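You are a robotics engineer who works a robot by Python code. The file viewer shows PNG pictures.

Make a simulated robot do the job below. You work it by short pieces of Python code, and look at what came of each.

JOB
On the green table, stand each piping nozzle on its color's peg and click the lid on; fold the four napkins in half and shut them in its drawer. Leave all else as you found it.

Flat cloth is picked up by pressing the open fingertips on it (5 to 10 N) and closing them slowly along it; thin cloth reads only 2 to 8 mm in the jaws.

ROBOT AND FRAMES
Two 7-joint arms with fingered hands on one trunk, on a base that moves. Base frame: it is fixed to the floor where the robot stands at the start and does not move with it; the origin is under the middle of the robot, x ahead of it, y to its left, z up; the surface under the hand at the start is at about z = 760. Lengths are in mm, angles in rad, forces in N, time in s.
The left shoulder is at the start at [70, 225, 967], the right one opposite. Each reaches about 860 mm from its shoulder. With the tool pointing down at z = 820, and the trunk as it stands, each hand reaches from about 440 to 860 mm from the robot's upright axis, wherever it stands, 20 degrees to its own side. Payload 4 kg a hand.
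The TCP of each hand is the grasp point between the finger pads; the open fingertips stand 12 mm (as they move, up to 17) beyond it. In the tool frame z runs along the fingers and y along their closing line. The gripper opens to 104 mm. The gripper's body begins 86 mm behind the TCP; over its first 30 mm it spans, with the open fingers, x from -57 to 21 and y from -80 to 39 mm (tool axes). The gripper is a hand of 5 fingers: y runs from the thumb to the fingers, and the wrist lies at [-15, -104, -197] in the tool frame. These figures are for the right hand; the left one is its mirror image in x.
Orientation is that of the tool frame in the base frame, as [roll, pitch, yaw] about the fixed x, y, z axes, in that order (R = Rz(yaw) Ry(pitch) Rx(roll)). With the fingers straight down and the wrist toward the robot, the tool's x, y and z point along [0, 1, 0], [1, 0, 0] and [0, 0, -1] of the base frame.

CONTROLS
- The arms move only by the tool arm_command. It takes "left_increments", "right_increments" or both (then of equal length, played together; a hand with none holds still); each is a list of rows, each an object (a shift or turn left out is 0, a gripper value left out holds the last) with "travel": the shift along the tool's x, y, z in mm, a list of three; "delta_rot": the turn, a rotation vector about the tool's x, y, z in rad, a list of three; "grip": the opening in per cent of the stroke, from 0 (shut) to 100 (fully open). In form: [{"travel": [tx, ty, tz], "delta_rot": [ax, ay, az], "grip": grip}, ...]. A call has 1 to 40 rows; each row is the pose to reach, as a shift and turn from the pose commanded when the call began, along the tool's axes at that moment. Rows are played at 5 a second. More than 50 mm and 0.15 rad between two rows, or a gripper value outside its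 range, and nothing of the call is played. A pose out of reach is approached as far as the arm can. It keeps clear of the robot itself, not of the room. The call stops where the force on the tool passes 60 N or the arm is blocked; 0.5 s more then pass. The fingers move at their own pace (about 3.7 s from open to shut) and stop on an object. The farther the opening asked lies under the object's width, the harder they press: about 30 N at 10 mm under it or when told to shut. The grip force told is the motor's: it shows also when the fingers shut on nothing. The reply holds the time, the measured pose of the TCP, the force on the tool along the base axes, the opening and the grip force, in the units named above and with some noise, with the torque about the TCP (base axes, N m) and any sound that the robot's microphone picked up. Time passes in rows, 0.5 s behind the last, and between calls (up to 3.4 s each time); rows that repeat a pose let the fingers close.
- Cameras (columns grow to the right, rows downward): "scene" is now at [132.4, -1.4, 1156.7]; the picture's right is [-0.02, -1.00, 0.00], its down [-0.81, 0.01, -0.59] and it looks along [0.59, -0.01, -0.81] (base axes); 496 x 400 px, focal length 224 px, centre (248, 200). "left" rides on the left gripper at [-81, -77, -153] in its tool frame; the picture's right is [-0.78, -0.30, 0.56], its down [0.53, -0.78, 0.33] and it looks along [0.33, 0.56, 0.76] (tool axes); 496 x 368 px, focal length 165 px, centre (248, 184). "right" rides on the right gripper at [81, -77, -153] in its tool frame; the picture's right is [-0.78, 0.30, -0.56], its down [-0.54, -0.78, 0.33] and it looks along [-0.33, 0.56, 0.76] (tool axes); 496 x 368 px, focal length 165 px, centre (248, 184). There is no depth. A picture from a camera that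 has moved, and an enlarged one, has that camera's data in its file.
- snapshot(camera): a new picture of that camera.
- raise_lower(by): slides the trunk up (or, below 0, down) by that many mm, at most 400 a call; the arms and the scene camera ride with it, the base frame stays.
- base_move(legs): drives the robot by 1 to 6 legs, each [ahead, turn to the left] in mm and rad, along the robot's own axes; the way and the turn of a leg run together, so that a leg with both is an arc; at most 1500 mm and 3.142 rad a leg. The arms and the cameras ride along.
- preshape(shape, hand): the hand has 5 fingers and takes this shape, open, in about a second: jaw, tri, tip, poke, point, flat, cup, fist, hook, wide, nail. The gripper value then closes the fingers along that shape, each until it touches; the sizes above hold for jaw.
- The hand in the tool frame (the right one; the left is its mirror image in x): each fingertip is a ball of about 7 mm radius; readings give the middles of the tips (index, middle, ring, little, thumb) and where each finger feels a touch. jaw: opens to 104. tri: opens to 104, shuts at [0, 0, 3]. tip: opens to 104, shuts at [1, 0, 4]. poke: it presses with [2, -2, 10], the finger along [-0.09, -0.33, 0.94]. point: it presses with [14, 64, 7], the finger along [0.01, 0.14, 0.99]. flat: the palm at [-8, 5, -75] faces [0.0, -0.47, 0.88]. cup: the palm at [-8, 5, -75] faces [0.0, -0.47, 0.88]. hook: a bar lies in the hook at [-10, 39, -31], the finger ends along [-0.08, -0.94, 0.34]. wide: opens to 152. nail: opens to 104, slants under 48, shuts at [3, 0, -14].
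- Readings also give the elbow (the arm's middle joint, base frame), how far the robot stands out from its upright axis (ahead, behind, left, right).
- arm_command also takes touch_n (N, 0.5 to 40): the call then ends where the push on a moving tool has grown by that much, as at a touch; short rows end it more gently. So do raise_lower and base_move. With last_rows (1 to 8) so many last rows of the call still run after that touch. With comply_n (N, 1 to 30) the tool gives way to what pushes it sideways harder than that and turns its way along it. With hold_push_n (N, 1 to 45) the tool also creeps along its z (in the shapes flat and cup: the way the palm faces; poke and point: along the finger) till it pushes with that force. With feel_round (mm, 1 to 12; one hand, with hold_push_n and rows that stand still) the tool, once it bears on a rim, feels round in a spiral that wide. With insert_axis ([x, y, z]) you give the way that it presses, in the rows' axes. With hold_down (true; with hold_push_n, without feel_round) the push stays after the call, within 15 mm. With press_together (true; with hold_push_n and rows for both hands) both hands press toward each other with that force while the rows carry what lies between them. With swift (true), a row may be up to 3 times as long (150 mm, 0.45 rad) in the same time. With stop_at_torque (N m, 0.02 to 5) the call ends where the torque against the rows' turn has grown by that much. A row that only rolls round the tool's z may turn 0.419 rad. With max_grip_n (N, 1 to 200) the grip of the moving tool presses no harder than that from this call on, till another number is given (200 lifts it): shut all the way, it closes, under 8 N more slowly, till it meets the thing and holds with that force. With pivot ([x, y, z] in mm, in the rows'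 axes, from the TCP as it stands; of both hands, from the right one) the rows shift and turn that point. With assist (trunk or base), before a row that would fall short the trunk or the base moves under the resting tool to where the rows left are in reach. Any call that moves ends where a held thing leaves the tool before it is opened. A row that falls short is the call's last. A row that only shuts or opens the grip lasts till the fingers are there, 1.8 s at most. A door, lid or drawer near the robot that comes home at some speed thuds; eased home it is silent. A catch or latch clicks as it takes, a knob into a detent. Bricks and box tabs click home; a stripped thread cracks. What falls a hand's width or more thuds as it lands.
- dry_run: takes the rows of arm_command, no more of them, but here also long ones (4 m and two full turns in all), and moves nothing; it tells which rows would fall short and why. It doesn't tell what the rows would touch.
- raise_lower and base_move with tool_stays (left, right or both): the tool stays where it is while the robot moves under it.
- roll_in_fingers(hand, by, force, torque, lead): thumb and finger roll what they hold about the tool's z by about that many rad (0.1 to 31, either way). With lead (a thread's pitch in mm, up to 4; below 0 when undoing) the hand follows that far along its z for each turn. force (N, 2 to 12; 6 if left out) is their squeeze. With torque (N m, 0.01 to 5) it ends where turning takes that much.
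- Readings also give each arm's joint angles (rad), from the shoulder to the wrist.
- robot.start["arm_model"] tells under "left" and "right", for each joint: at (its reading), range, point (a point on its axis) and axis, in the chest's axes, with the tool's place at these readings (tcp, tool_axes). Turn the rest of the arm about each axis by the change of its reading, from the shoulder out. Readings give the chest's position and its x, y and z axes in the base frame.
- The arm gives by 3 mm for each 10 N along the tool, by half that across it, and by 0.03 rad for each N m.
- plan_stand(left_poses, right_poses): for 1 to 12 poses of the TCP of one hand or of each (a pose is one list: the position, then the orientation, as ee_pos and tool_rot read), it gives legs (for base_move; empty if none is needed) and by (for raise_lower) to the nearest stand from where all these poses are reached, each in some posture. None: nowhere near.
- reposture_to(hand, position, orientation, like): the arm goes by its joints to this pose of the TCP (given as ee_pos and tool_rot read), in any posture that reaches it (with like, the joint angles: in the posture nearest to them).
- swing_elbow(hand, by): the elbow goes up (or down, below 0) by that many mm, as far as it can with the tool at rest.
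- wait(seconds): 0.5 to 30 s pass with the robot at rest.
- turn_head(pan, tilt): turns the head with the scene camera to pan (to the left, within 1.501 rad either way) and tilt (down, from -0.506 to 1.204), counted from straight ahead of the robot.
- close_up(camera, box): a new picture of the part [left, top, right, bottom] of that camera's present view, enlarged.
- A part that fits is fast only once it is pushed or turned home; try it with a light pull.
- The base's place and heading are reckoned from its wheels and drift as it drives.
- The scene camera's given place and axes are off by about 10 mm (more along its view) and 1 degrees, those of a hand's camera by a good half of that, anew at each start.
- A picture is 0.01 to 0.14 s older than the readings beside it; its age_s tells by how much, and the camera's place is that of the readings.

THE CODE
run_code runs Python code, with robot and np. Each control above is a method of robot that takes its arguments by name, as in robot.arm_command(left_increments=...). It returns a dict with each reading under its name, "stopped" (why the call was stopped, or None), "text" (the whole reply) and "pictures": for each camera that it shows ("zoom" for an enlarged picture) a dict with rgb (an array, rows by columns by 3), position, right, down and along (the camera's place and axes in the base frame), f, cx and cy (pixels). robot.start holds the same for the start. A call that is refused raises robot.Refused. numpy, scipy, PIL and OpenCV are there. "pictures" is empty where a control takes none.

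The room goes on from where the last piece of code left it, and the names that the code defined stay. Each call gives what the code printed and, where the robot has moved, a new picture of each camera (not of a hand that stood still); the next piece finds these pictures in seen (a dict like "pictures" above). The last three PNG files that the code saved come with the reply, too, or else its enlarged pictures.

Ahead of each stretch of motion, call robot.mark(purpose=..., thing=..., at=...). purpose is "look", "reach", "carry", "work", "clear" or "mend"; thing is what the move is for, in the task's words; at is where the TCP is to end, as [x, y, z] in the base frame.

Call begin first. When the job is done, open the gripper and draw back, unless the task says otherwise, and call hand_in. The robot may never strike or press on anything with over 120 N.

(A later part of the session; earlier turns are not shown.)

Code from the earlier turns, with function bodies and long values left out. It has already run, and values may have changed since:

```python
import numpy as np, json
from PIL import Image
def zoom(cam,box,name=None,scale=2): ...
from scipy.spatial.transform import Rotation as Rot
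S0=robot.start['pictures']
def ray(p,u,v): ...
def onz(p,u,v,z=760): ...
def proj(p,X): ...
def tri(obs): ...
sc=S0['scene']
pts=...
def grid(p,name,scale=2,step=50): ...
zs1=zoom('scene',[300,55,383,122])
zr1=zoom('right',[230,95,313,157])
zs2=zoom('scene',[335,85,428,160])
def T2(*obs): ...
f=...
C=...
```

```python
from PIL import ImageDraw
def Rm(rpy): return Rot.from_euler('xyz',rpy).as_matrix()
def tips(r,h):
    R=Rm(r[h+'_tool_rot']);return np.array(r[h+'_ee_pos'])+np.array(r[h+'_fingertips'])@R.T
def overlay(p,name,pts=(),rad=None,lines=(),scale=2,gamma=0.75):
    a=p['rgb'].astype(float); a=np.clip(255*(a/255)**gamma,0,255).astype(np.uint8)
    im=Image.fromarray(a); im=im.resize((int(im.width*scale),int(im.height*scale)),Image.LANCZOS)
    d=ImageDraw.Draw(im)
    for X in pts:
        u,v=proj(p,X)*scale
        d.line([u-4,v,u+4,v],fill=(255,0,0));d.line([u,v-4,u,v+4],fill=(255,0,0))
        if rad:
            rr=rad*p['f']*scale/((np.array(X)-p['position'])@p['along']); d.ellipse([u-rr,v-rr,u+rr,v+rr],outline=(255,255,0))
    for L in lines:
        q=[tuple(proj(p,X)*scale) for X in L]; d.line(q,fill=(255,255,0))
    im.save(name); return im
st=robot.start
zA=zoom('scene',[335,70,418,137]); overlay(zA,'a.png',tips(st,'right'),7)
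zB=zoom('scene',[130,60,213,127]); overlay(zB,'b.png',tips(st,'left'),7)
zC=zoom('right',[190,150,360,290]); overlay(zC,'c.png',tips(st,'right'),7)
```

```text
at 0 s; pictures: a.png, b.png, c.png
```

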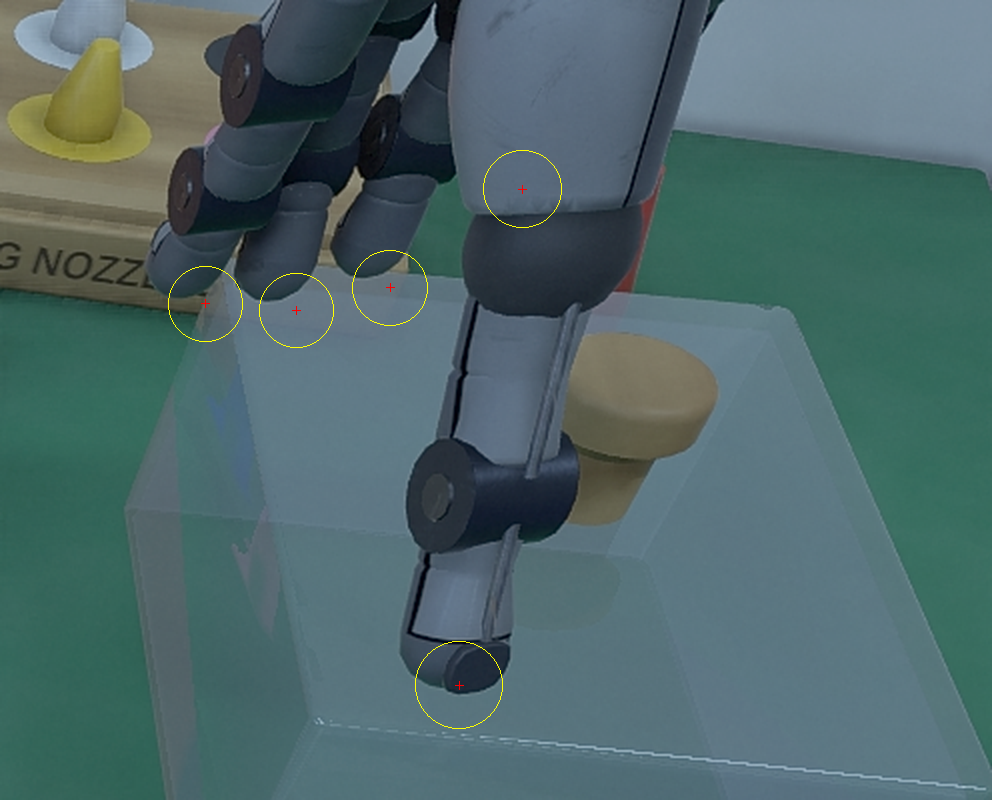

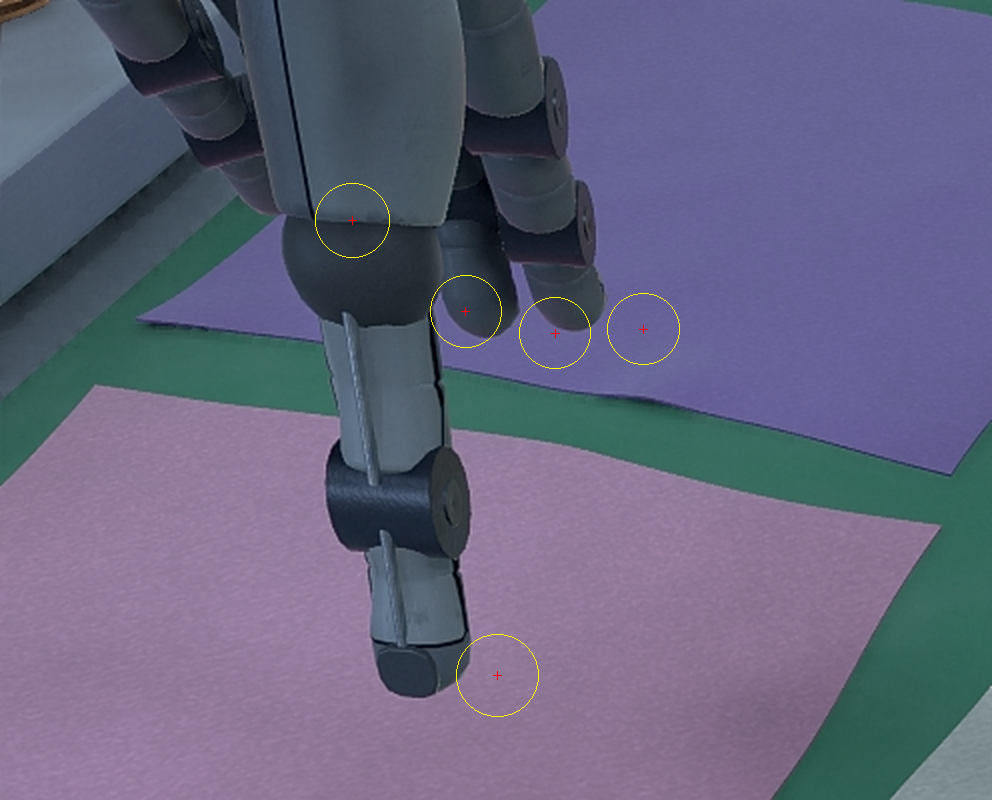

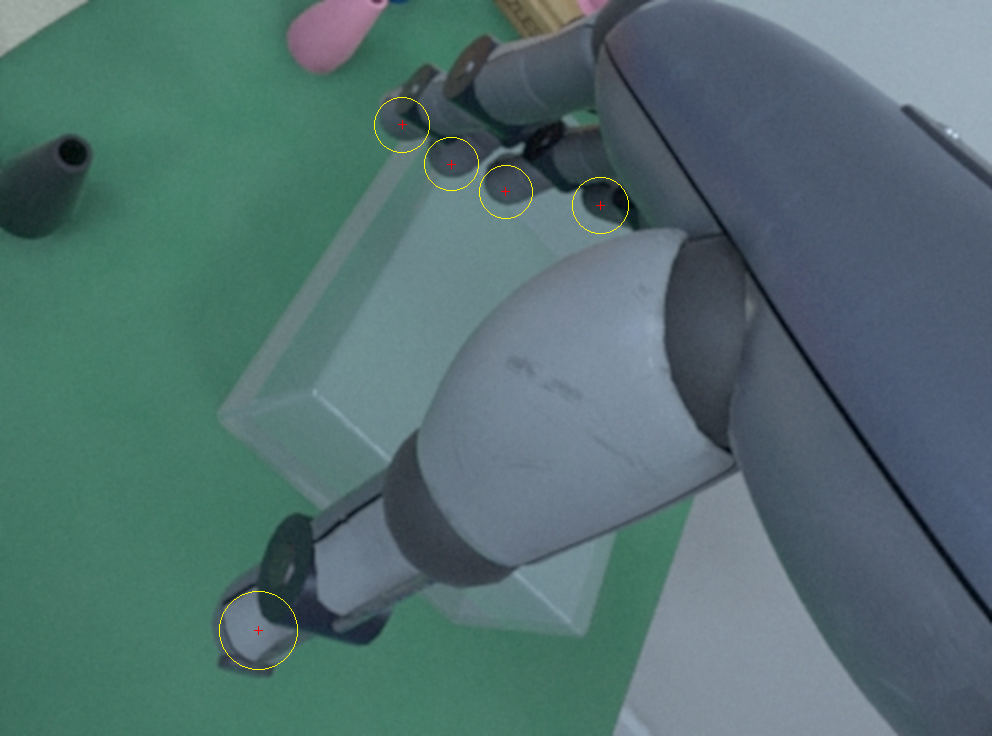

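```python
from scipy.optimize import least_squares
zD=zoom('left',[170,140,330,300]); overlay(zD,'a.png',tips(st,'left'),7)
OBS=[]  # (cam, pic, u, v, name or xyz, sigma in base pixels, stand)
def lite(p): return {k:v for k,v in p.items() if k!='rgb'}
F0={'scene':223.7,'left':164.6,'right':164.6}
STAND=0
def ob(cam,p,u,v,X,sig=0.4,s=2,stand=None):
    OBS.append((cam,lite(p),u/s,v/s,X,sig*p['f']/F0[cam],STAND if stand is None else stand))
tr=tips(st,'right');tl=tips(st,'left')
for i,uv in {0:(186,260),1:(274,263),2:(369,241),4:(452,645)}.items(): ob('scene',zA,*uv,tr[i],0.7)
for i,uv in {0:(568,294),1:(483,299),4:(422,655)}.items(): ob('scene',zB,*uv,tl[i],0.7)
for i,uv in {0:(404,114),1:(451,152),2:(507,178),3:(606,198),4:(254,628)}.items(): ob('right',zC,*uv,tr[i],1.0)
for k,(a,b) in f.items():
    ob('scene',zs1,*a,k,0.2);ob('right',zr1,*b,k,0.2)
for k,(a,b,c) in C.items():
    for n,uv in zip(['scene','right','left'],(a,b,c)): ob(n,S0[n],*uv,k,0.5,s=3)
ob('scene',S0['scene'],539,473,'cream FL',0.5,3);ob('left',S0['left'],892,789,'cream FL',0.5,3)
ob('scene',S0['scene'],509,472,'pink FR',0.5,3);ob('left',S0['left'],850,805,'pink FR',0.5,3)
ob('scene',S0['scene'],834,550,'cream FR',0.5,3);ob('right',S0['right'],92,708,'cream FR',0.5,3)
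ZPRI={k:(761.5,2.5) for k in list(C)+['cream FL','pink FR','cream FR','orange BR']}
ZPRI['rack FL bot']=(760,2)
CAM={c:np.zeros(6) for c in F0}; DR={0:np.zeros(3)}; P={}
def fix(cam,p,off=None,dr=None):
    off=CAM[cam] if off is None else off
    B=np.array([p['right'],p['down'],p['along']],float).T
    U,_,Vt=np.linalg.svd(B);B=U@Vt
    pos=np.array(p['position'])+B@off[:3]; B2=B@Rot.from_rotvec(off[3:]).as_matrix()
    if dr is not None:
        Rz=Rot.from_rotvec([0,0,dr[2]]).as_matrix(); pos=Rz@pos+[dr[0],dr[1],0];B2=Rz@B2
    q=dict(p);q.update(position=pos,right=B2[:,0],down=B2[:,1],along=B2[:,2]);return q
EXTRA=[]
def solve(verbose=True):
    names=sorted({o[4] for o in OBS if isinstance(o[4],str)})
    stands=sorted({o[6] for o in OBS}); ref=stands[-1]; fr=[s for s in stands if s!=ref]
    for n in names:
        if n not in P:
            oo=[(fix(o[0],o[1]),o[2],o[3]) for o in OBS if isinstance(o[4],str) and o[4]==n]
            P[n]=tri(oo)[0] if len(oo)>1 and n not in ZPRI else onz(*oo[0],ZPRI.get(n,(790,))[0])
    cams=list(F0)
    x0=np.concatenate([CAM[c] for c in cams]+[np.zeros(3) for s in fr]+[P[n] for n in names])
    def unpack(x):
        cm={c:x[6*i:6*i+6] for i,c in enumerate(cams)};k=18
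        dr={s:x[k+3*i:k+3*i+3] for i,s in enumerate(fr)};k+=3*len(fr);dr[ref]=None
        return cm,dr,{n:x[k+3*i:k+3*i+3] for i,n in enumerate(names)}
    def res(x):
        cm,dr,pt=unpack(x);r=[];cache={}
        for cam,p,u,v,X,sig,s in OBS:
            isn=isinstance(X,str)
            key=(cam,tuple(p['position']),p['f'],p['cx'],p['cy'],s,isn)
            if key not in cache: cache[key]=fix(cam,p,cm[cam],dr[s] if isn else None)
            r+=list((proj(cache[key],pt[X] if isn else X)-[u,v])/sig)
        for c in cams:
            k=1 if c=='scene' else 0.55
            r+=list(cm[c][:3]/(7*k))+list(cm[c][3:]/(0.012*k))
        for s in fr: r+=list(dr[s]/[15,15,0.02])
        for n,(z,sg) in ZPRI.items():
            if n in pt: r.append((pt[n][2]-z)/sg)
        for e in EXTRA: r+=list(np.atleast_1d(e(pt)))
        return np.array(r)
    s=least_squares(res,x0,loss='soft_l1',x_scale='jac',max_nfev=40)
    cm,dr,pt=unpack(s.x);CAM.update(cm);P.update(pt);DR.update(dr)
    r=res(s.x)[:2*len(OBS)].reshape(-1,2)
    if verbose:
        for c in cams: print(c,cm[c][:3],np.degrees(cm[c][3:]).round(2).tolist())
        print('drift',{k:(None if v is None else v.round(4).tolist()) for k,v in dr.items()})
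        print('rms',np.sqrt((r**2).mean()))
        for o,e in zip(OBS,r):
            if np.linalg.norm(e)>2.5: print('  big',o[0],o[4],o[6],e)
solve()
for k in P: print(k,P[k])
```

```text
scene [ 0.5  1.1 13.1] [0.07, 0.63, 0.7]
left [ 2.9 -3.2  3.7] [0.45, -0.21, -0.3]
right [0.3 2.  3. ] [-0.16, -0.09, -0.33]
drift {0: None}
rms 0.36352072394011054
blue disc [ 932.5 -295.4  790. ]
blue tip [ 931.  -294.9  812. ]
bluenoz [ 794.3 -273.9  806.9]
cream BL [789.8  59.8 761. ]
cream BR [ 699.6 -173.4  761.9]
cream FL [554.1 152.3 762.1]
cream FR [463.8 -81.  762. ]
orange BL [1053.5  -16.1  759.5]
orange BR [ 973.6 -254.5  761.4]
orange FL [808.3  60.  761.9]
orange FR [ 736.6 -178.6  760.7]
pink BR [795.4  98.3 760.6]
pink FR [554.8 177.  763. ]
pinknoz [ 730.2 -253.3  806.7]
purple BR [1054.     8.2  760.8]
purple FR [818.   96.4 762.3]
rack BL top [ 969.2 -277.   789.3]
rack FL bot [ 864.3 -237.7  760.2]
red disc [ 884.  -280.4  789.7]
red tip [ 882.4 -279.8  812.1]
white disc [ 912.7 -342.9  792.5]
white tip [ 909.7 -341.7  815.1]
yel disc [ 867.  -329.1  790.8]
yel tip [ 864.6 -328.   813.1]
at 0 s; pictures: a.png
```

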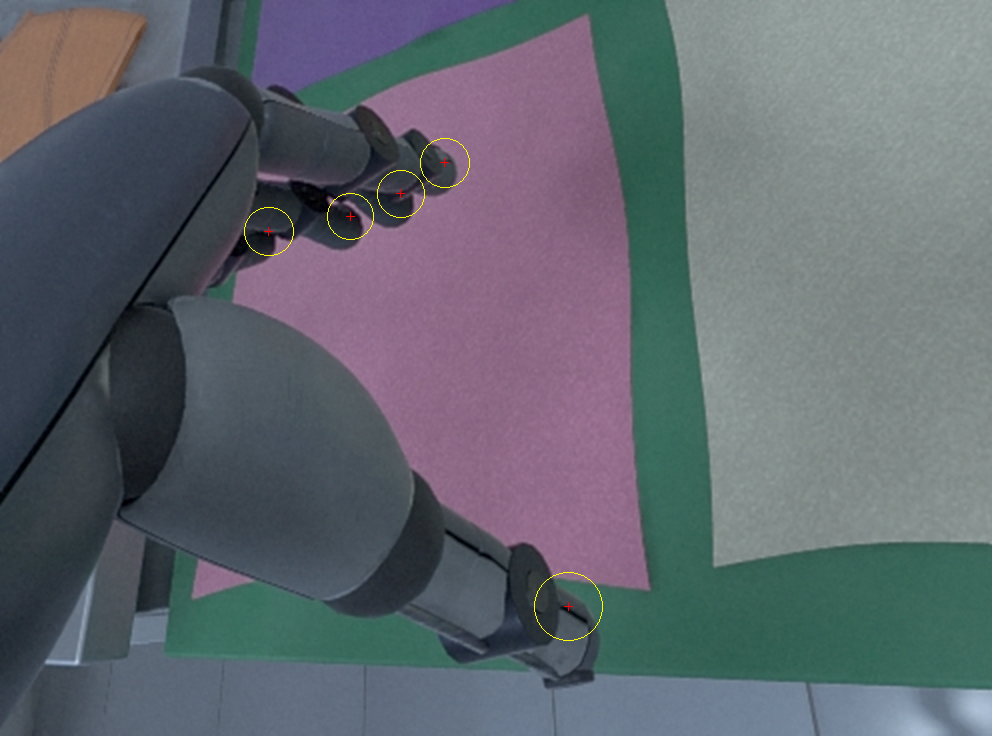

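```python
for i,uv in {0:(434,172),1:(390,204),2:(340,227),4:(563,645)}.items(): ob('left',zD,*uv,tl[i],1.0)
zE=zoom('scene',[280,110,363,177]); grid(zE,'a.png')
zF=zoom('right',[125,160,208,222]); grid(zF,'b.png')
zG=zoom('scene',[200,165,290,232]); grid(zG,'c.png')
solve()
sc=fix('scene',S0['scene'])
tab={k:onz(sc,u/3,v/3) for k,(u,v) in {'FL':(217,430),'FR':(1391,694),'BR':(1252,254),'BL':(530,160)}.items()}
print(tab)
d=tab['FL']-tab['FR'];print(np.linalg.norm(d),np.degrees(np.arctan2(-d[0],d[1])))
d=tab['BL']-tab['BR'];print(np.linalg.norm(d),np.degrees(np.arctan2(-d[0],d[1])))
d=tab['BR']-tab['FR'];print(np.linalg.norm(d),np.degrees(np.arctan2(d[1],d[0])))
```

```text
scene [ 1.   0.8 13. ] [0.02, 0.59, 0.68]
left [ 1.7 -1.1  6.3] [0.72, 0.08, -0.42]
right [0.4 1.9 2.8] [-0.18, -0.14, -0.39]
drift {0: None}
rms 0.3761159671232311
{'FL': array([619.4, 441.6, 760. ]), 'FR': array([ 332.8, -427.9,  760. ]), 'BR': array([ 893.5, -609.4,  760. ]), 'BL': array([1174.9,  256. ,  760. ])}
915.5545637044454 -18.24339729455245
910.0561797408259 -18.012151715062664
589.3214608521934 -17.935619744135266
at 0 s; pictures: a.png, b.png, c.png
```

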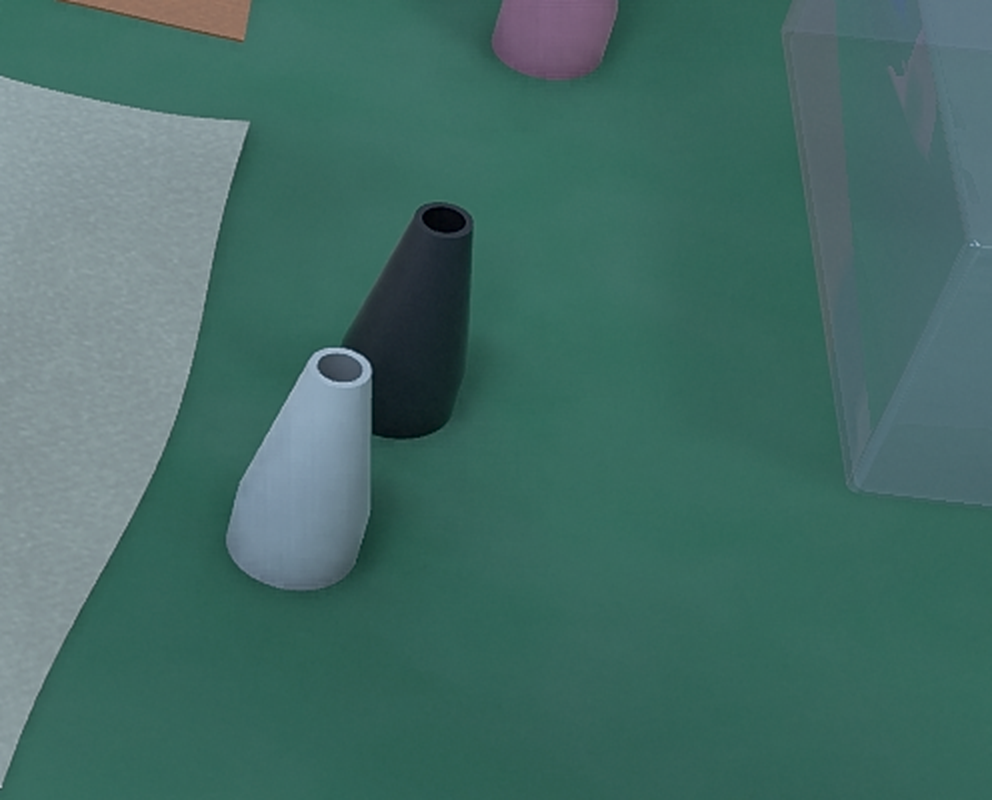

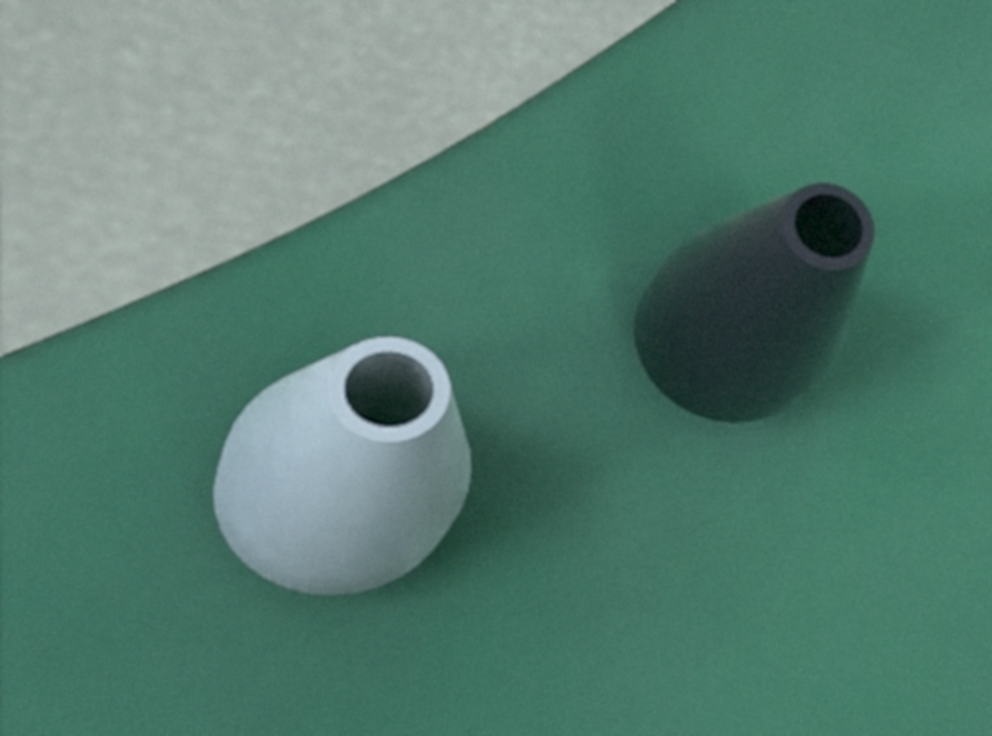

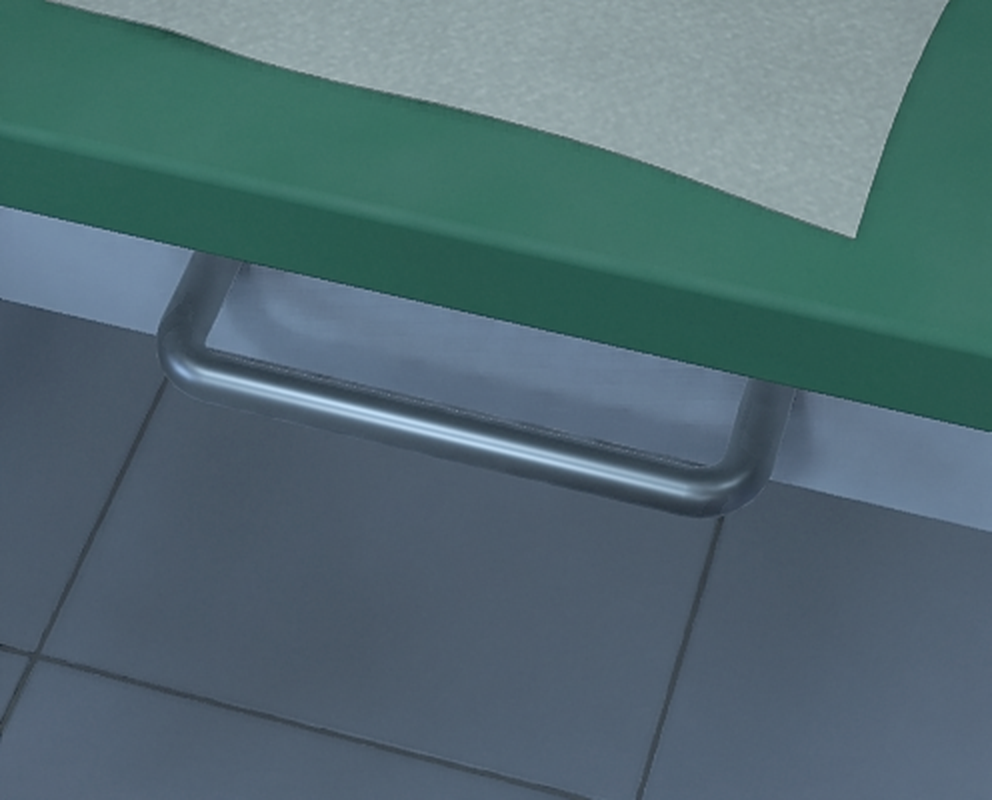

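```python
ob('scene',zE,340,367,'whitenoz',0.2);ob('right',zF,390,389,'whitenoz',0.2)
ob('scene',zE,444,219,'blacknoz',0.2);ob('right',zF,828,226,'blacknoz',0.2)
solve(False)
TH=np.radians(-18.05); TO=(tab['FL']+tab['FR'])/2; TO[2]=0
def Rz(a): return Rot.from_rotvec([0,0,a]).as_matrix()
def toT(X): return Rz(-TH)@(np.array(X)-TO)
def toB(X): return Rz(TH)@np.array(X,float)+TO
print(TO,toT([4,0,0]))
for k in P: print(k,P[k],toT(P[k]))
z=fix('scene',zs2)
for k,(u,v) in {'FLb':(172,704),'FRb':(722,769),'BLb':(112,292),'BRb':(580,338)}.items(): print(k,toT(onz(z,u/2,v/2)))
for zz in (820,825,830): print(zz,[toT(onz(z,u/2,v/2,zz)) for u,v in [(283,485),(890,545),(705,118),(205,70)]])
for zz in (850,860,870): print('knob',toT(onz(z,565/2,178/2,zz)))
z=fix('scene',zG)
for zz in (660,680,700): print('handle',[toT(onz(z,u/2,v/2,zz)) for u,v in [(180,365),(735,495)]],[toT(onz(sc,u/3,v/3,zz-40)) for u,v in [(447,532),(1068,673)]])
# arm model
AM=robot.start['arm_model']
def fk(h,q,full=False):
    m=AM[h];R=np.eye(3);t=np.zeros(3);pts=[];axs=[]
    for i in range(7):
        a=np.array(m['axis'][i]);a=a/np.linalg.norm(a);p=np.array(m['point'][i])
        pts.append(R@p+t);axs.append(R@a)
        Ri=Rot.from_rotvec(a*(q[i]-m['at'][i])).as_matrix()
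        t=R@(p-Ri@p)+t;R=R@Ri
    X=R@np.array(m['tcp'])+t;RR=R@np.array(m['tool_axes']).T
    return (X,RR,np.array(pts),np.array(axs)) if full else (X,RR)
def ik(h,X,R,q0=None,it=150):
    m=AM[h];lo,hi=np.array(m['range']).T
    q=np.array(m['at'] if q0 is None else q0,float)
    for k in range(it):
        x,r,pts,axs=fk(h,q,True)
        e=np.r_[(X-x)/300,Rot.from_matrix(R@r.T).as_rotvec()]
        if np.linalg.norm(e)<5e-4: break
        J=np.vstack([np.cross(axs,x-pts).T/300,axs.T])
        w=np.clip(np.minimum(q-lo,hi-q)/0.3,0.02,1)
        g=J.T@e; w=np.where(((q-lo<0.3)&(g>0))|((hi-q<0.3)&(g<0)),1,w)
        dq=w*(J.T@np.linalg.solve((J*w)@J.T+1e-3*np.eye(6),e))
        dq*=min(1,0.25/max(np.abs(dq).max(),1e-9));q=np.clip(q+dq,lo+0.02,hi-0.02)
    return q,np.linalg.norm(e[:3])*300,np.linalg.norm(e[3:])
RD=np.array([[0,1,0],[1,0,0],[0,0,-1.]])
for h in ('right',):
  for yaw in (-0.6,0,0.5,1.0,1.57):
    for dz in (0,100):
      out=[]
      for x in range(400,900,50):
        q,e,er=ik(h,np.array([x,-220,815-967-dz]),Rz(yaw)@RD); out.append(x if e<2 and er<0.01 else 0)
      print(yaw,dz,out)
```

```text
[476.1   6.8   0. ] [-446.8 -152.8    0. ]
blue disc [ 932.4 -295.   789.8] [ 527.3 -145.5  789.8]
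blue tip [ 930.9 -294.5  811.7] [ 525.7 -145.6  811.7]
bluenoz [ 794.3 -273.6  806.7] [ 389.4 -168.1  806.7]
cream BL [789.2  60.1 760.9] [281.2 147.7 760.9]
cream BR [ 699.9 -173.1  761.3] [ 268.5 -101.8  761.3]
cream FL [554.8 152.7 761.6] [ 29.6 163.  761.6]
cream FR [463.4 -80.9 762.4] [ 15.1 -87.4 762.4]
orange BL [1052.1  -16.   759.7] [554.7 156.8 759.7]
orange BR [ 973.  -253.9  761.3] [553.2 -93.9 761.3]
orange FL [807.7  60.3 761.8] [298.6 153.6 761.8]
orange FR [ 736.8 -178.3  760.3] [305.2 -95.2 760.3]
pink BR [794.7  98.5 760.7] [274.4 185.8 760.7]
pink FR [555.6 177.2 762.4] [ 22.7 186.7 762.4]
pinknoz [ 730.1 -253.1  806.6] [ 322.  -168.4  806.6]
purple BR [1052.4    8.3  761.1] [547.4 180.  761.1]
purple FR [817.1  96.6 762.4] [296.4 191.  762.4]
rack BL top [ 968.9 -276.5  789. ] [ 556.3 -116.7  789. ]
rack FL bot [ 863.9 -237.3  760.2] [ 444.3 -111.9  760.2]
red disc [ 883.8 -280.   789.5] [ 476.5 -146.4  789.5]
red tip [ 882.3 -279.4  811.8] [ 474.8 -146.3  811.8]
white disc [ 913.  -342.6  792. ] [ 523.6 -196.9  792. ]
white tip [ 910.1 -341.5  814.7] [ 520.6 -196.7  814.7]
yel disc [ 867.2 -328.8  790.4] [ 475.8 -197.9  790.4]
yel tip [ 864.9 -327.8  812.7] [ 473.3 -197.7  812.7]
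blacknoz [ 599.5 -187.6  806.6] [ 177.6 -146.6  806.6]
whitenoz [ 554.2 -157.5  806.2] [ 125.1 -132.   806.2]
FLb [ 175.5 -243.9  760. ]
FRb [ 188.3 -367.5  760. ]
BLb [ 347.7 -224.8  760. ]
BRb [ 361.2 -349.3  760. ]
820 [array([ 179. , -245.7,  820. ]), array([ 194. , -370.4,  820. ]), array([ 367. , -351.1,  820. ]), array([ 355.5, -227.6,  820. ])]
825 [array([ 171.4, -243.7,  825. ]), array([ 186.1, -366.4,  825. ]), array([ 356.5, -347.4,  825. ]), array([ 345.1, -225.9,  825. ])]
830 [array([ 163.8, -241.7,  830. ]), array([ 178.3, -362.5,  830. ]), array([ 346. , -343.8,  830. ]), array([ 334.8, -224.1,  830. ])]
knob [ 267.7 -295.9  850. ]
knob [ 247.9 -289.7  860. ]
knob [ 228.1 -283.5  870. ]
handle [array([ 15. ,  72.7, 660. ]), array([ 15.5, -68.4, 660. ])] [array([ 49.8, 316.6, 620. ]), array([  55.5, -309.1,  620. ])]
handle [array([  1.3,  65. , 680. ]), array([  1.8, -70.2, 680. ])] [array([ 35.8, 300.3, 640. ]), array([  41.3, -301.7,  640. ])]
handle [array([-12.4,  57.4, 700. ]), array([-11.9, -72.1, 700. ])] [array([ 21.8, 283.9, 660. ]), array([  27.1, -294.2,  660. ])]
-0.6 0 [400, 450, 500, 550, 600, 650, 700, 750, 800, 0]
-0.6 100 [400, 450, 500, 550, 600, 650, 700, 750, 800, 0]
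0 0 [0, 450, 500, 550, 600, 650, 700, 750, 800, 0]
0 100 [0, 450, 500, 550, 600, 650, 700, 750, 800, 0]
0.5 0 [400, 450, 500, 550, 600, 650, 700, 750, 0, 0]
0.5 100 [400, 450, 500, 550, 600, 650, 700, 750, 0, 0]
1.0 0 [400, 450, 500, 550, 600, 650, 700, 0, 0, 0]
1.0 100 [400, 450, 500, 550, 600, 650, 700, 0, 0, 0]
1.57 0 [400, 450, 500, 550, 600, 650, 0, 0, 0, 0]
1.57 100 [400, 450, 500, 550, 600, 650, 0, 0, 0, 0]
at 0 s; pictures: none, as the robot has not moved
```

```python
zH=zoom('scene',[300,200,496,330]); grid(zH,'a.png')
zI=zoom('right',[330,0,496,123]); grid(zI,'b.png')
for k,(u,v) in {'right front leg':(995,910),'left front leg':(512,766),'other leg':(470,755),'wall floor':(1440,715),'wall floor2':(1400,703)}.items(): print(k,toT(onz(sc,u/3,v/3,0)))
def rpy(R): return Rot.from_matrix(R).as_euler('xyz')
def RT(yaw,pitch=0,roll=0): # yaw in the table frame; pitch>0: fingers lean forward
    return Rz(TH+yaw)@Rot.from_rotvec([0,-pitch,0]).as_matrix()@Rot.from_rotvec([roll,0,0]).as_matrix()@RD
def pose(X,R): return list(map(float,X))+list(map(float,rpy(R)))
poses=[pose(toB([526,-145,820]),RT(0.15)),pose(toB([526,-145,870]),RT(0.15)),pose(toB([526,-248,820]),RT(0.15)),pose(toB([125,-132,788]),RT(0.9)),pose(toB([125,-132,860]),RT(0.9)),pose(toB([500,-197,880]),RT(0.15))]
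print(robot.plan_stand(right_poses=poses))
def reach(h,stand,X,R,dz=0,q0=None):
    # stand=(u,w,heading in table frame)
    B=Rz(stand[2]); Xr=B.T@(np.array(X,float)-[stand[0],stand[1],967+dz]); Rr=B.T@Rz(-TH)@R
    q,e,er=ik(h,Xr,Rr,q0); lo,hi=np.array(AM[h]['range']).T
    return q,e,er,np.minimum(q-lo,hi-q).min()
for stand in [(-304,-106,0.318),(-276,-97,0.318),(-250,-88,0.318),(-260,-60,0),(-240,0,0)]:
  for dz in (0,100):
    print(stand,dz)
    for nm,X,yw in [('blue peg',[526,-145,870],0.15),('black peg',[526,-248,870],0.15),('white',[125,-132,788],0.9),('white',[125,-132,788],0.5),('lid',[500,-197,950],0.3)]:
        q,e,er,m=reach('right',stand,X,RT(yw),dz); print('   ',nm,yw,round(e,1),round(m,2),q.round(2).tolist())
```

```text
right front leg [  15.4 -431.5    0. ]
left front leg [ 17.9 415.1   0. ]
other leg [ 15.5 497.9   0. ]
wall floor [  596.6 -1213.4     0. ]
wall floor2 [  603.7 -1148.      0. ]
{'stopped': None, 'text': 'legs: [[0.0, -0.244], [309.2, 0.0], [0.0, 0.244]]\nby: 300.0', 'legs': [[0.0, -0.244], [309.2, 0.0], [0.0, 0.244]], 'by': 300.0, 'pictures': {}}
(-304, -106, 0.318) 0
    blue peg 0.15 0.1 0.68 [1.54, 0.41, -0.96, 0.72, 0.85, -1.32, 0.37]
    black peg 0.15 0.0 0.67 [1.49, 0.62, -0.91, 0.84, 0.91, -1.34, 0.25]
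    white 0.9 0.0 0.05 [0.99, 1.06, -0.84, 2.46, 1.14, -1.41, 0.68]
    white 0.5 10.2 0.02 [1.07, 0.94, -0.94, 2.49, 0.94, -1.71, 1.16]
    lid 0.3 0.0 0.54 [1.63, 0.54, -0.9, 0.83, 0.98, -1.47, 0.17]
(-304, -106, 0.318) 100
    blue peg 0.15 0.0 0.77 [1.36, 0.44, -0.98, 0.8, 0.81, -1.19, 0.44]
    black peg 0.15 0.1 0.82 [1.3, 0.65, -0.92, 0.91, 0.9, -1.18, 0.31]
    white 0.9 0.0 0.09 [0.74, 1.09, -1.0, 2.42, 0.81, -1.19, 0.67]
    white 0.5 0.0 0.03 [0.79, 0.97, -1.1, 2.48, 0.57, -1.5, 1.14]
    lid 0.3 0.0 0.67 [1.41, 0.62, -0.91, 1.01, 0.97, -1.34, 0.25]
(-276, -97, 0.318) 0
    blue peg 0.15 0.0 0.6 [1.48, 0.52, -0.95, 0.98, 0.85, -1.41, 0.47]
    black peg 0.15 0.0 0.6 [1.43, 0.72, -0.89, 1.06, 0.93, -1.4, 0.34]
    white 0.9 23.6 0.02 [0.98, 1.11, -0.83, 2.49, 1.15, -1.41, 0.74]
    white 0.5 39.9 0.02 [1.07, 0.96, -0.95, 2.49, 0.96, -1.74, 1.23]
    lid 0.3 0.0 0.47 [1.58, 0.64, -0.89, 1.04, 1.0, -1.54, 0.26]
(-276, -97, 0.318) 100
    blue peg 0.15 0.0 0.75 [1.3, 0.55, -0.97, 1.04, 0.8, -1.26, 0.54]
    black peg 0.15 0.0 0.78 [1.23, 0.76, -0.91, 1.11, 0.91, -1.23, 0.4]
    white 0.9 9.1 0.02 [0.7, 1.13, -1.01, 2.49, 0.76, -1.19, 0.73]
    white 0.5 30.5 0.02 [0.77, 1.0, -1.13, 2.49, 0.52, -1.54, 1.2]
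    lid 0.3 0.0 0.62 [1.36, 0.72, -0.9, 1.19, 0.98, -1.39, 0.33]
(-250, -88, 0.318) 0
    blue peg 0.15 0.1 0.54 [1.43, 0.6, -0.94, 1.16, 0.86, -1.47, 0.55]
    black peg 0.15 0.0 0.56 [1.38, 0.81, -0.87, 1.22, 0.95, -1.45, 0.4]
    white 0.9 56.6 0.02 [0.96, 1.17, -0.82, 2.49, 1.16, -1.4, 0.8]
    white 0.5 68.2 0.02 [1.07, 1.0, -0.95, 2.49, 0.98, -1.76, 1.3]
    lid 0.3 0.0 0.42 [1.54, 0.71, -0.87, 1.21, 1.02, -1.59, 0.32]
(-250, -88, 0.318) 100
    blue peg 0.15 0.0 0.7 [1.25, 0.63, -0.97, 1.22, 0.81, -1.31, 0.61]
    black peg 0.15 0.0 0.75 [1.18, 0.84, -0.89, 1.27, 0.92, -1.26, 0.47]
    white 0.9 45.9 0.02 [0.66, 1.19, -1.03, 2.49, 0.7, -1.19, 0.79]
    white 0.5 64.8 0.02 [0.74, 1.04, -1.16, 2.49, 0.47, -1.56, 1.25]
    lid 0.3 0.0 0.58 [1.32, 0.79, -0.88, 1.35, 1.0, -1.42, 0.4]
(-260, -60, 0) 0
    blue peg 0.15 0.0 0.41 [1.61, 0.01, -1.0, 0.45, 0.92, -1.22, 0.24]
    black peg 0.15 0.0 0.57 [1.57, 0.23, -0.96, 0.6, 0.97, -1.26, 0.13]
    white 0.9 0.0 0.11 [1.07, 0.77, -0.95, 2.4, 1.16, -1.45, 0.55]
    white 0.5 0.0 0.04 [1.12, 0.68, -1.04, 2.47, 0.94, -1.69, 1.03]
    lid 0.3 0.0 0.57 [1.69, 0.17, -0.94, 0.6, 1.04, -1.38, 0.05]
(-260, -60, 0) 100
    blue peg 0.15 0.0 0.47 [1.43, 0.07, -1.04, 0.58, 0.86, -1.1, 0.32]
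    black peg 0.15 0.1 0.66 [1.39, 0.28, -0.99, 0.7, 0.93, -1.12, 0.19]
    white 0.9 0.0 0.15 [0.83, 0.82, -1.09, 2.36, 0.87, -1.25, 0.47]
    white 0.5 0.0 0.08 [0.86, 0.74, -1.19, 2.43, 0.59, -1.5, 0.97]
    lid 0.3 0.0 0.67 [1.48, 0.27, -0.98, 0.83, 1.0, -1.28, 0.15]
(-240, 0, 0) 0
    blue peg 0.15 0.0 0.64 [1.53, 0.24, -0.99, 0.8, 0.93, -1.32, 0.29]
    black peg 0.15 0.0 0.7 [1.51, 0.41, -0.94, 0.79, 1.0, -1.31, 0.12]
    white 0.9 0.1 0.02 [0.97, 1.04, -0.83, 2.49, 1.29, -1.34, 0.42]
    white 0.5 31.4 0.02 [1.04, 0.96, -0.92, 2.49, 1.05, -1.56, 0.94]
    lid 0.3 0.0 0.56 [1.64, 0.35, -0.92, 0.82, 1.08, -1.45, 0.06]
(-240, 0, 0) 100
    blue peg 0.15 0.0 0.68 [1.36, 0.28, -1.02, 0.87, 0.88, -1.18, 0.35]
    black peg 0.15 0.0 0.83 [1.34, 0.44, -0.96, 0.87, 0.97, -1.16, 0.16]
    white 0.9 0.0 0.06 [0.72, 1.07, -0.99, 2.45, 0.96, -1.12, 0.37]
    white 0.5 19.1 0.02 [0.75, 1.0, -1.09, 2.49, 0.64, -1.36, 0.9]
    lid 0.3 0.0 0.68 [1.43, 0.43, -0.95, 1.0, 1.05, -1.32, 0.13]
at 0 s; pictures: scene, a.png, b.png
```

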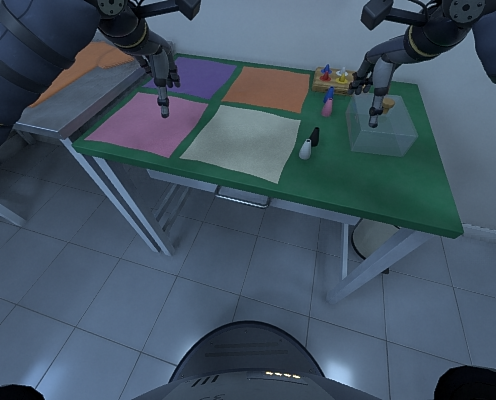

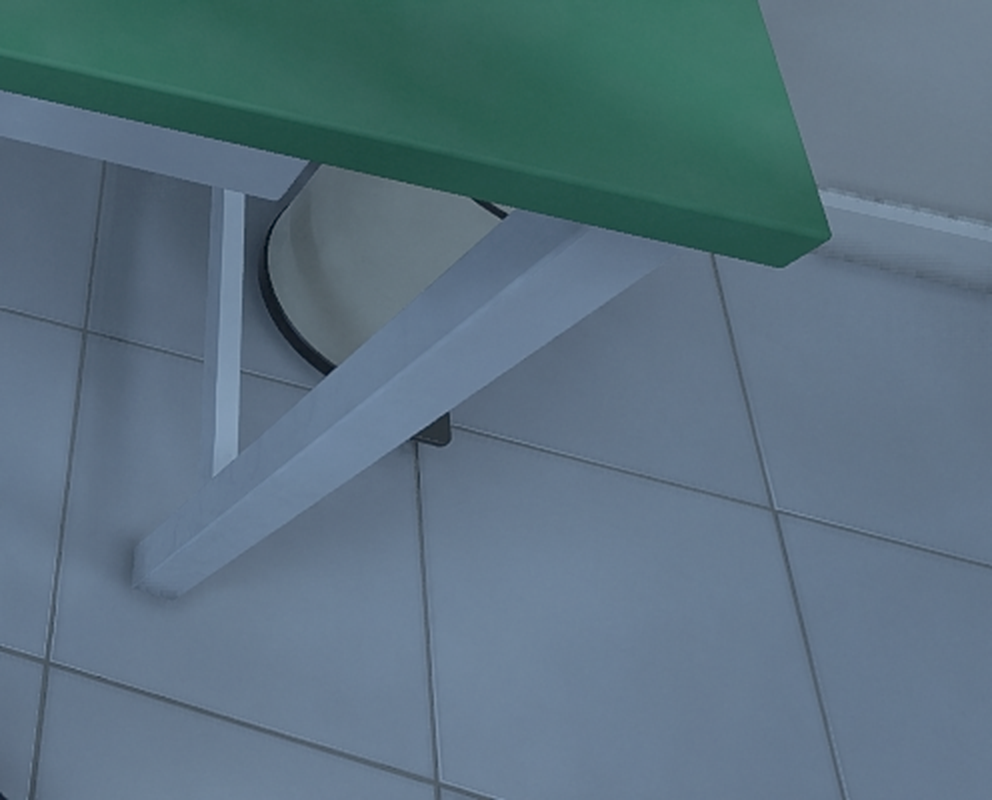

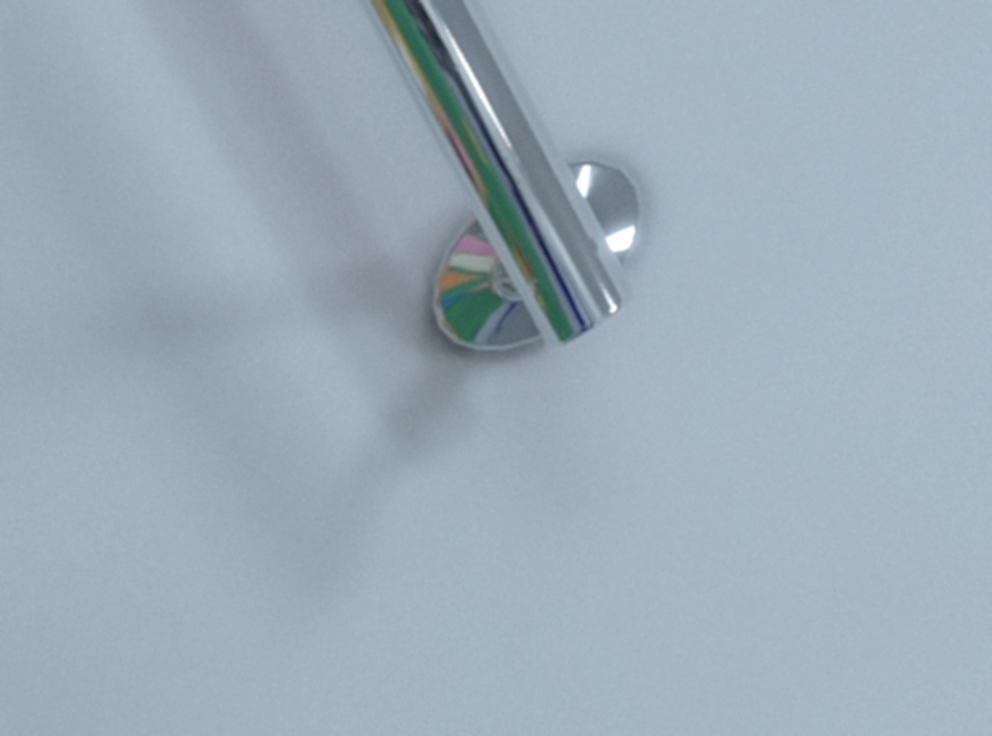

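```python
robot.mark(purpose='reach',thing='piping nozzles',at=[697,-250,991])
r=robot.raise_lower(by=100); print(r['stopped'])
r=robot.base_move(legs=[[140,0]]); print(r['text'])
STAND=1
last=r
```

```text
None
t: 3.2
left_ee_pos: [739.6, 144.9, 993.4]
left_tool_rot: [3.14, 0.0, 1.569]
left_force: [-0.9, -0.8, 0.2]
left_moment: [0.27, 0.01, -0.05]
left_opening: 103.8
left_grasp_force: 0.0
left_shape: jaw
left_fingertips: [[-6.5, 57.3, 2.7], [11.4, 58.9, 4.1], [28.1, 60.1, 0.3], [43.6, 57.3, -18.5], [0.6, -59.0, 2.4]]
left_joint angles: [1.447, 0.592, -1.016, 1.724, 0.967, -1.707, 0.911]
left_elbow: [495.0, 394.0, 1043.0]
right_ee_pos: [695.6, -251.9, 993.4]
right_tool_rot: [3.138, 0.0, 1.569]
right_force: [1.3, 0.0, -1.0]
right_moment: [-0.05, 0.01, 0.39]
right_opening: 103.8
right_grasp_force: 0.1
right_shape: jaw
right_fingertips: [[6.3, 58.4, 2.6], [-12.0, 59.2, 4.5], [-27.6, 58.6, -0.1], [-42.7, 56.7, -19.4], [-0.4, -59.1, 1.8]]
right_joint angles: [1.318, 0.887, -0.84, 1.909, 1.068, -1.702, 0.785]
right_elbow: [427.0, -472.0, 1026.0]
trunk travel left (down, up): [-563.0, 377.0]
robot x, y, heading: [140.7, -1.3, 0.002]
stands out: [670.0, 270.0, 470.0, 550.0]
chest position: [139.5, -0.3, 1067.6]
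chest axes: [[1.0, -0.002, 0.0025], [0.002, 1.0, 0.0001], [-0.0025, -0.0001, 1.0]]
head pan, tilt: [-0.017, 0.939]
at 3 s; pictures: scene, right, left
```

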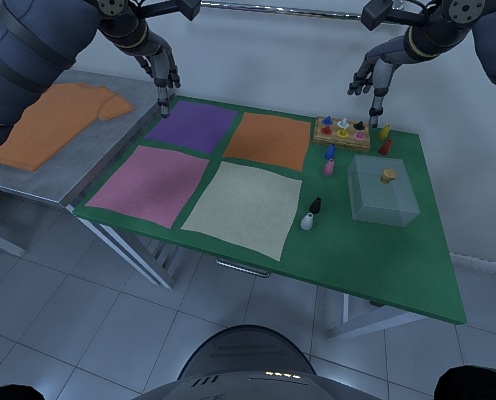

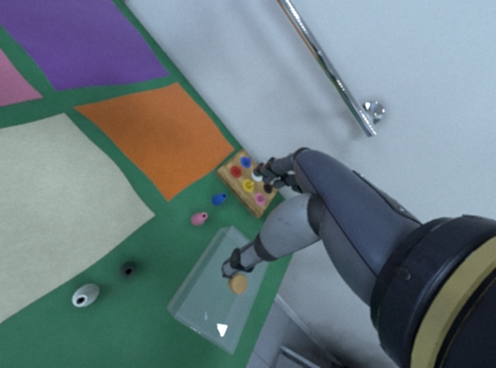

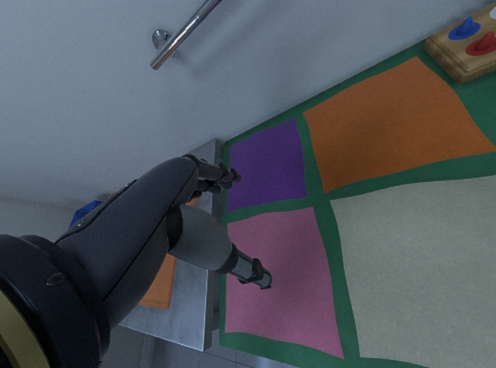

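```python
S1=dict(seen)
a1=zoom('scene',[310,108,400,180]); grid(a1,'a.png')
a2=zoom('right',[185,145,285,225]); grid(a2,'b.png')
a3=zoom('left',[410,0,496,90]); grid(a3,'c.png')
```

```text
at 3 s; pictures: a.png, b.png, c.png
```

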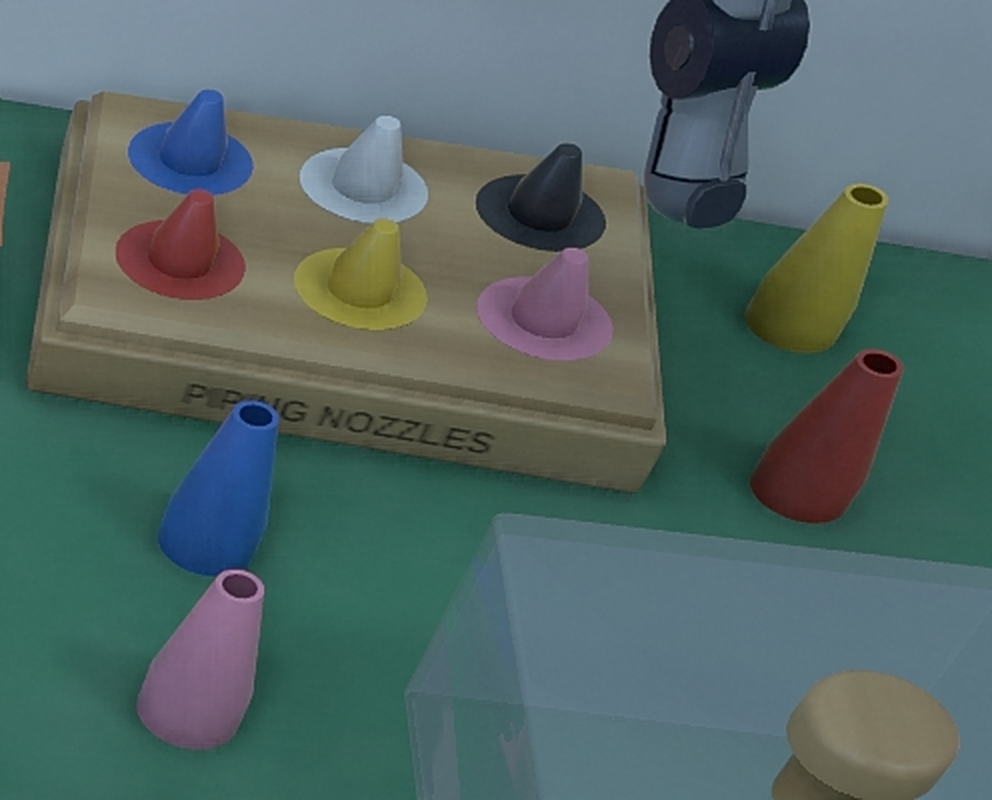

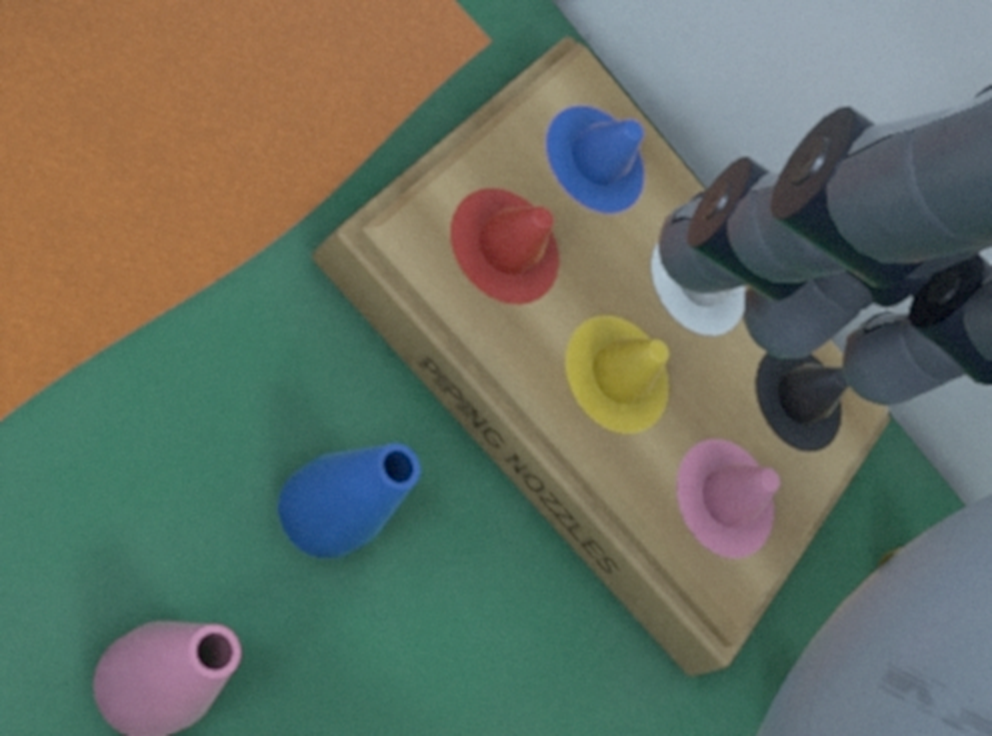

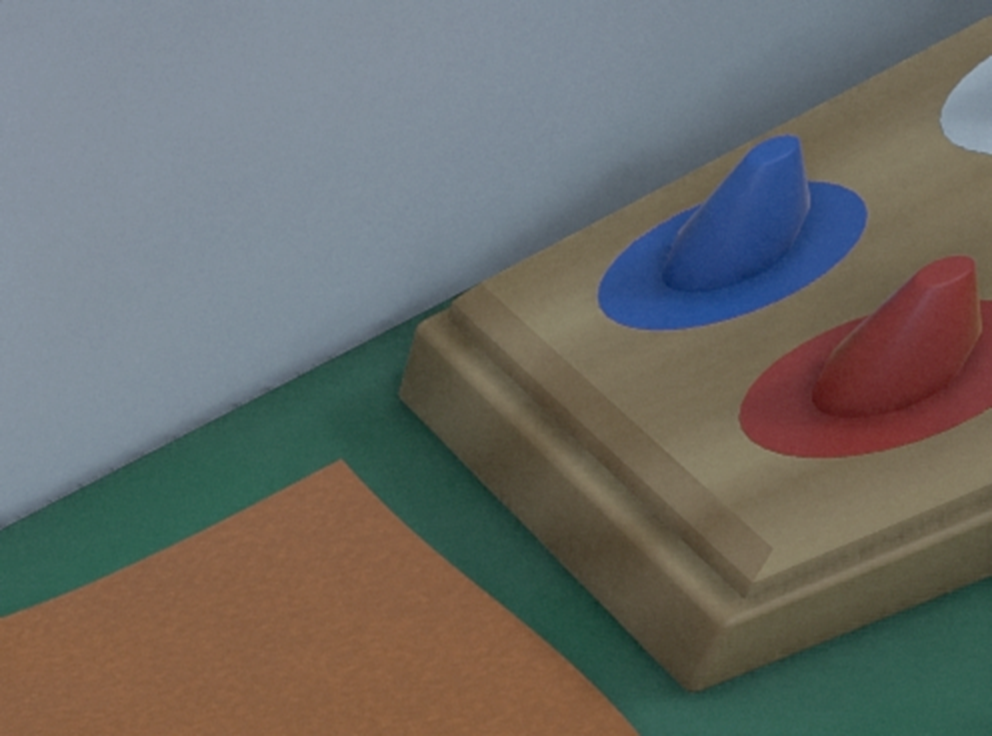

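```python
a4=zoom('scene',[295,145,425,240]); grid(a4,'a.png')
a5=zoom('right',[150,218,290,360]); grid(a5,'b.png')
a6=zoom('right',[60,245,150,315]); grid(a6,'c.png')
```

```text
at 3 s; pictures: a.png, b.png, c.png
```

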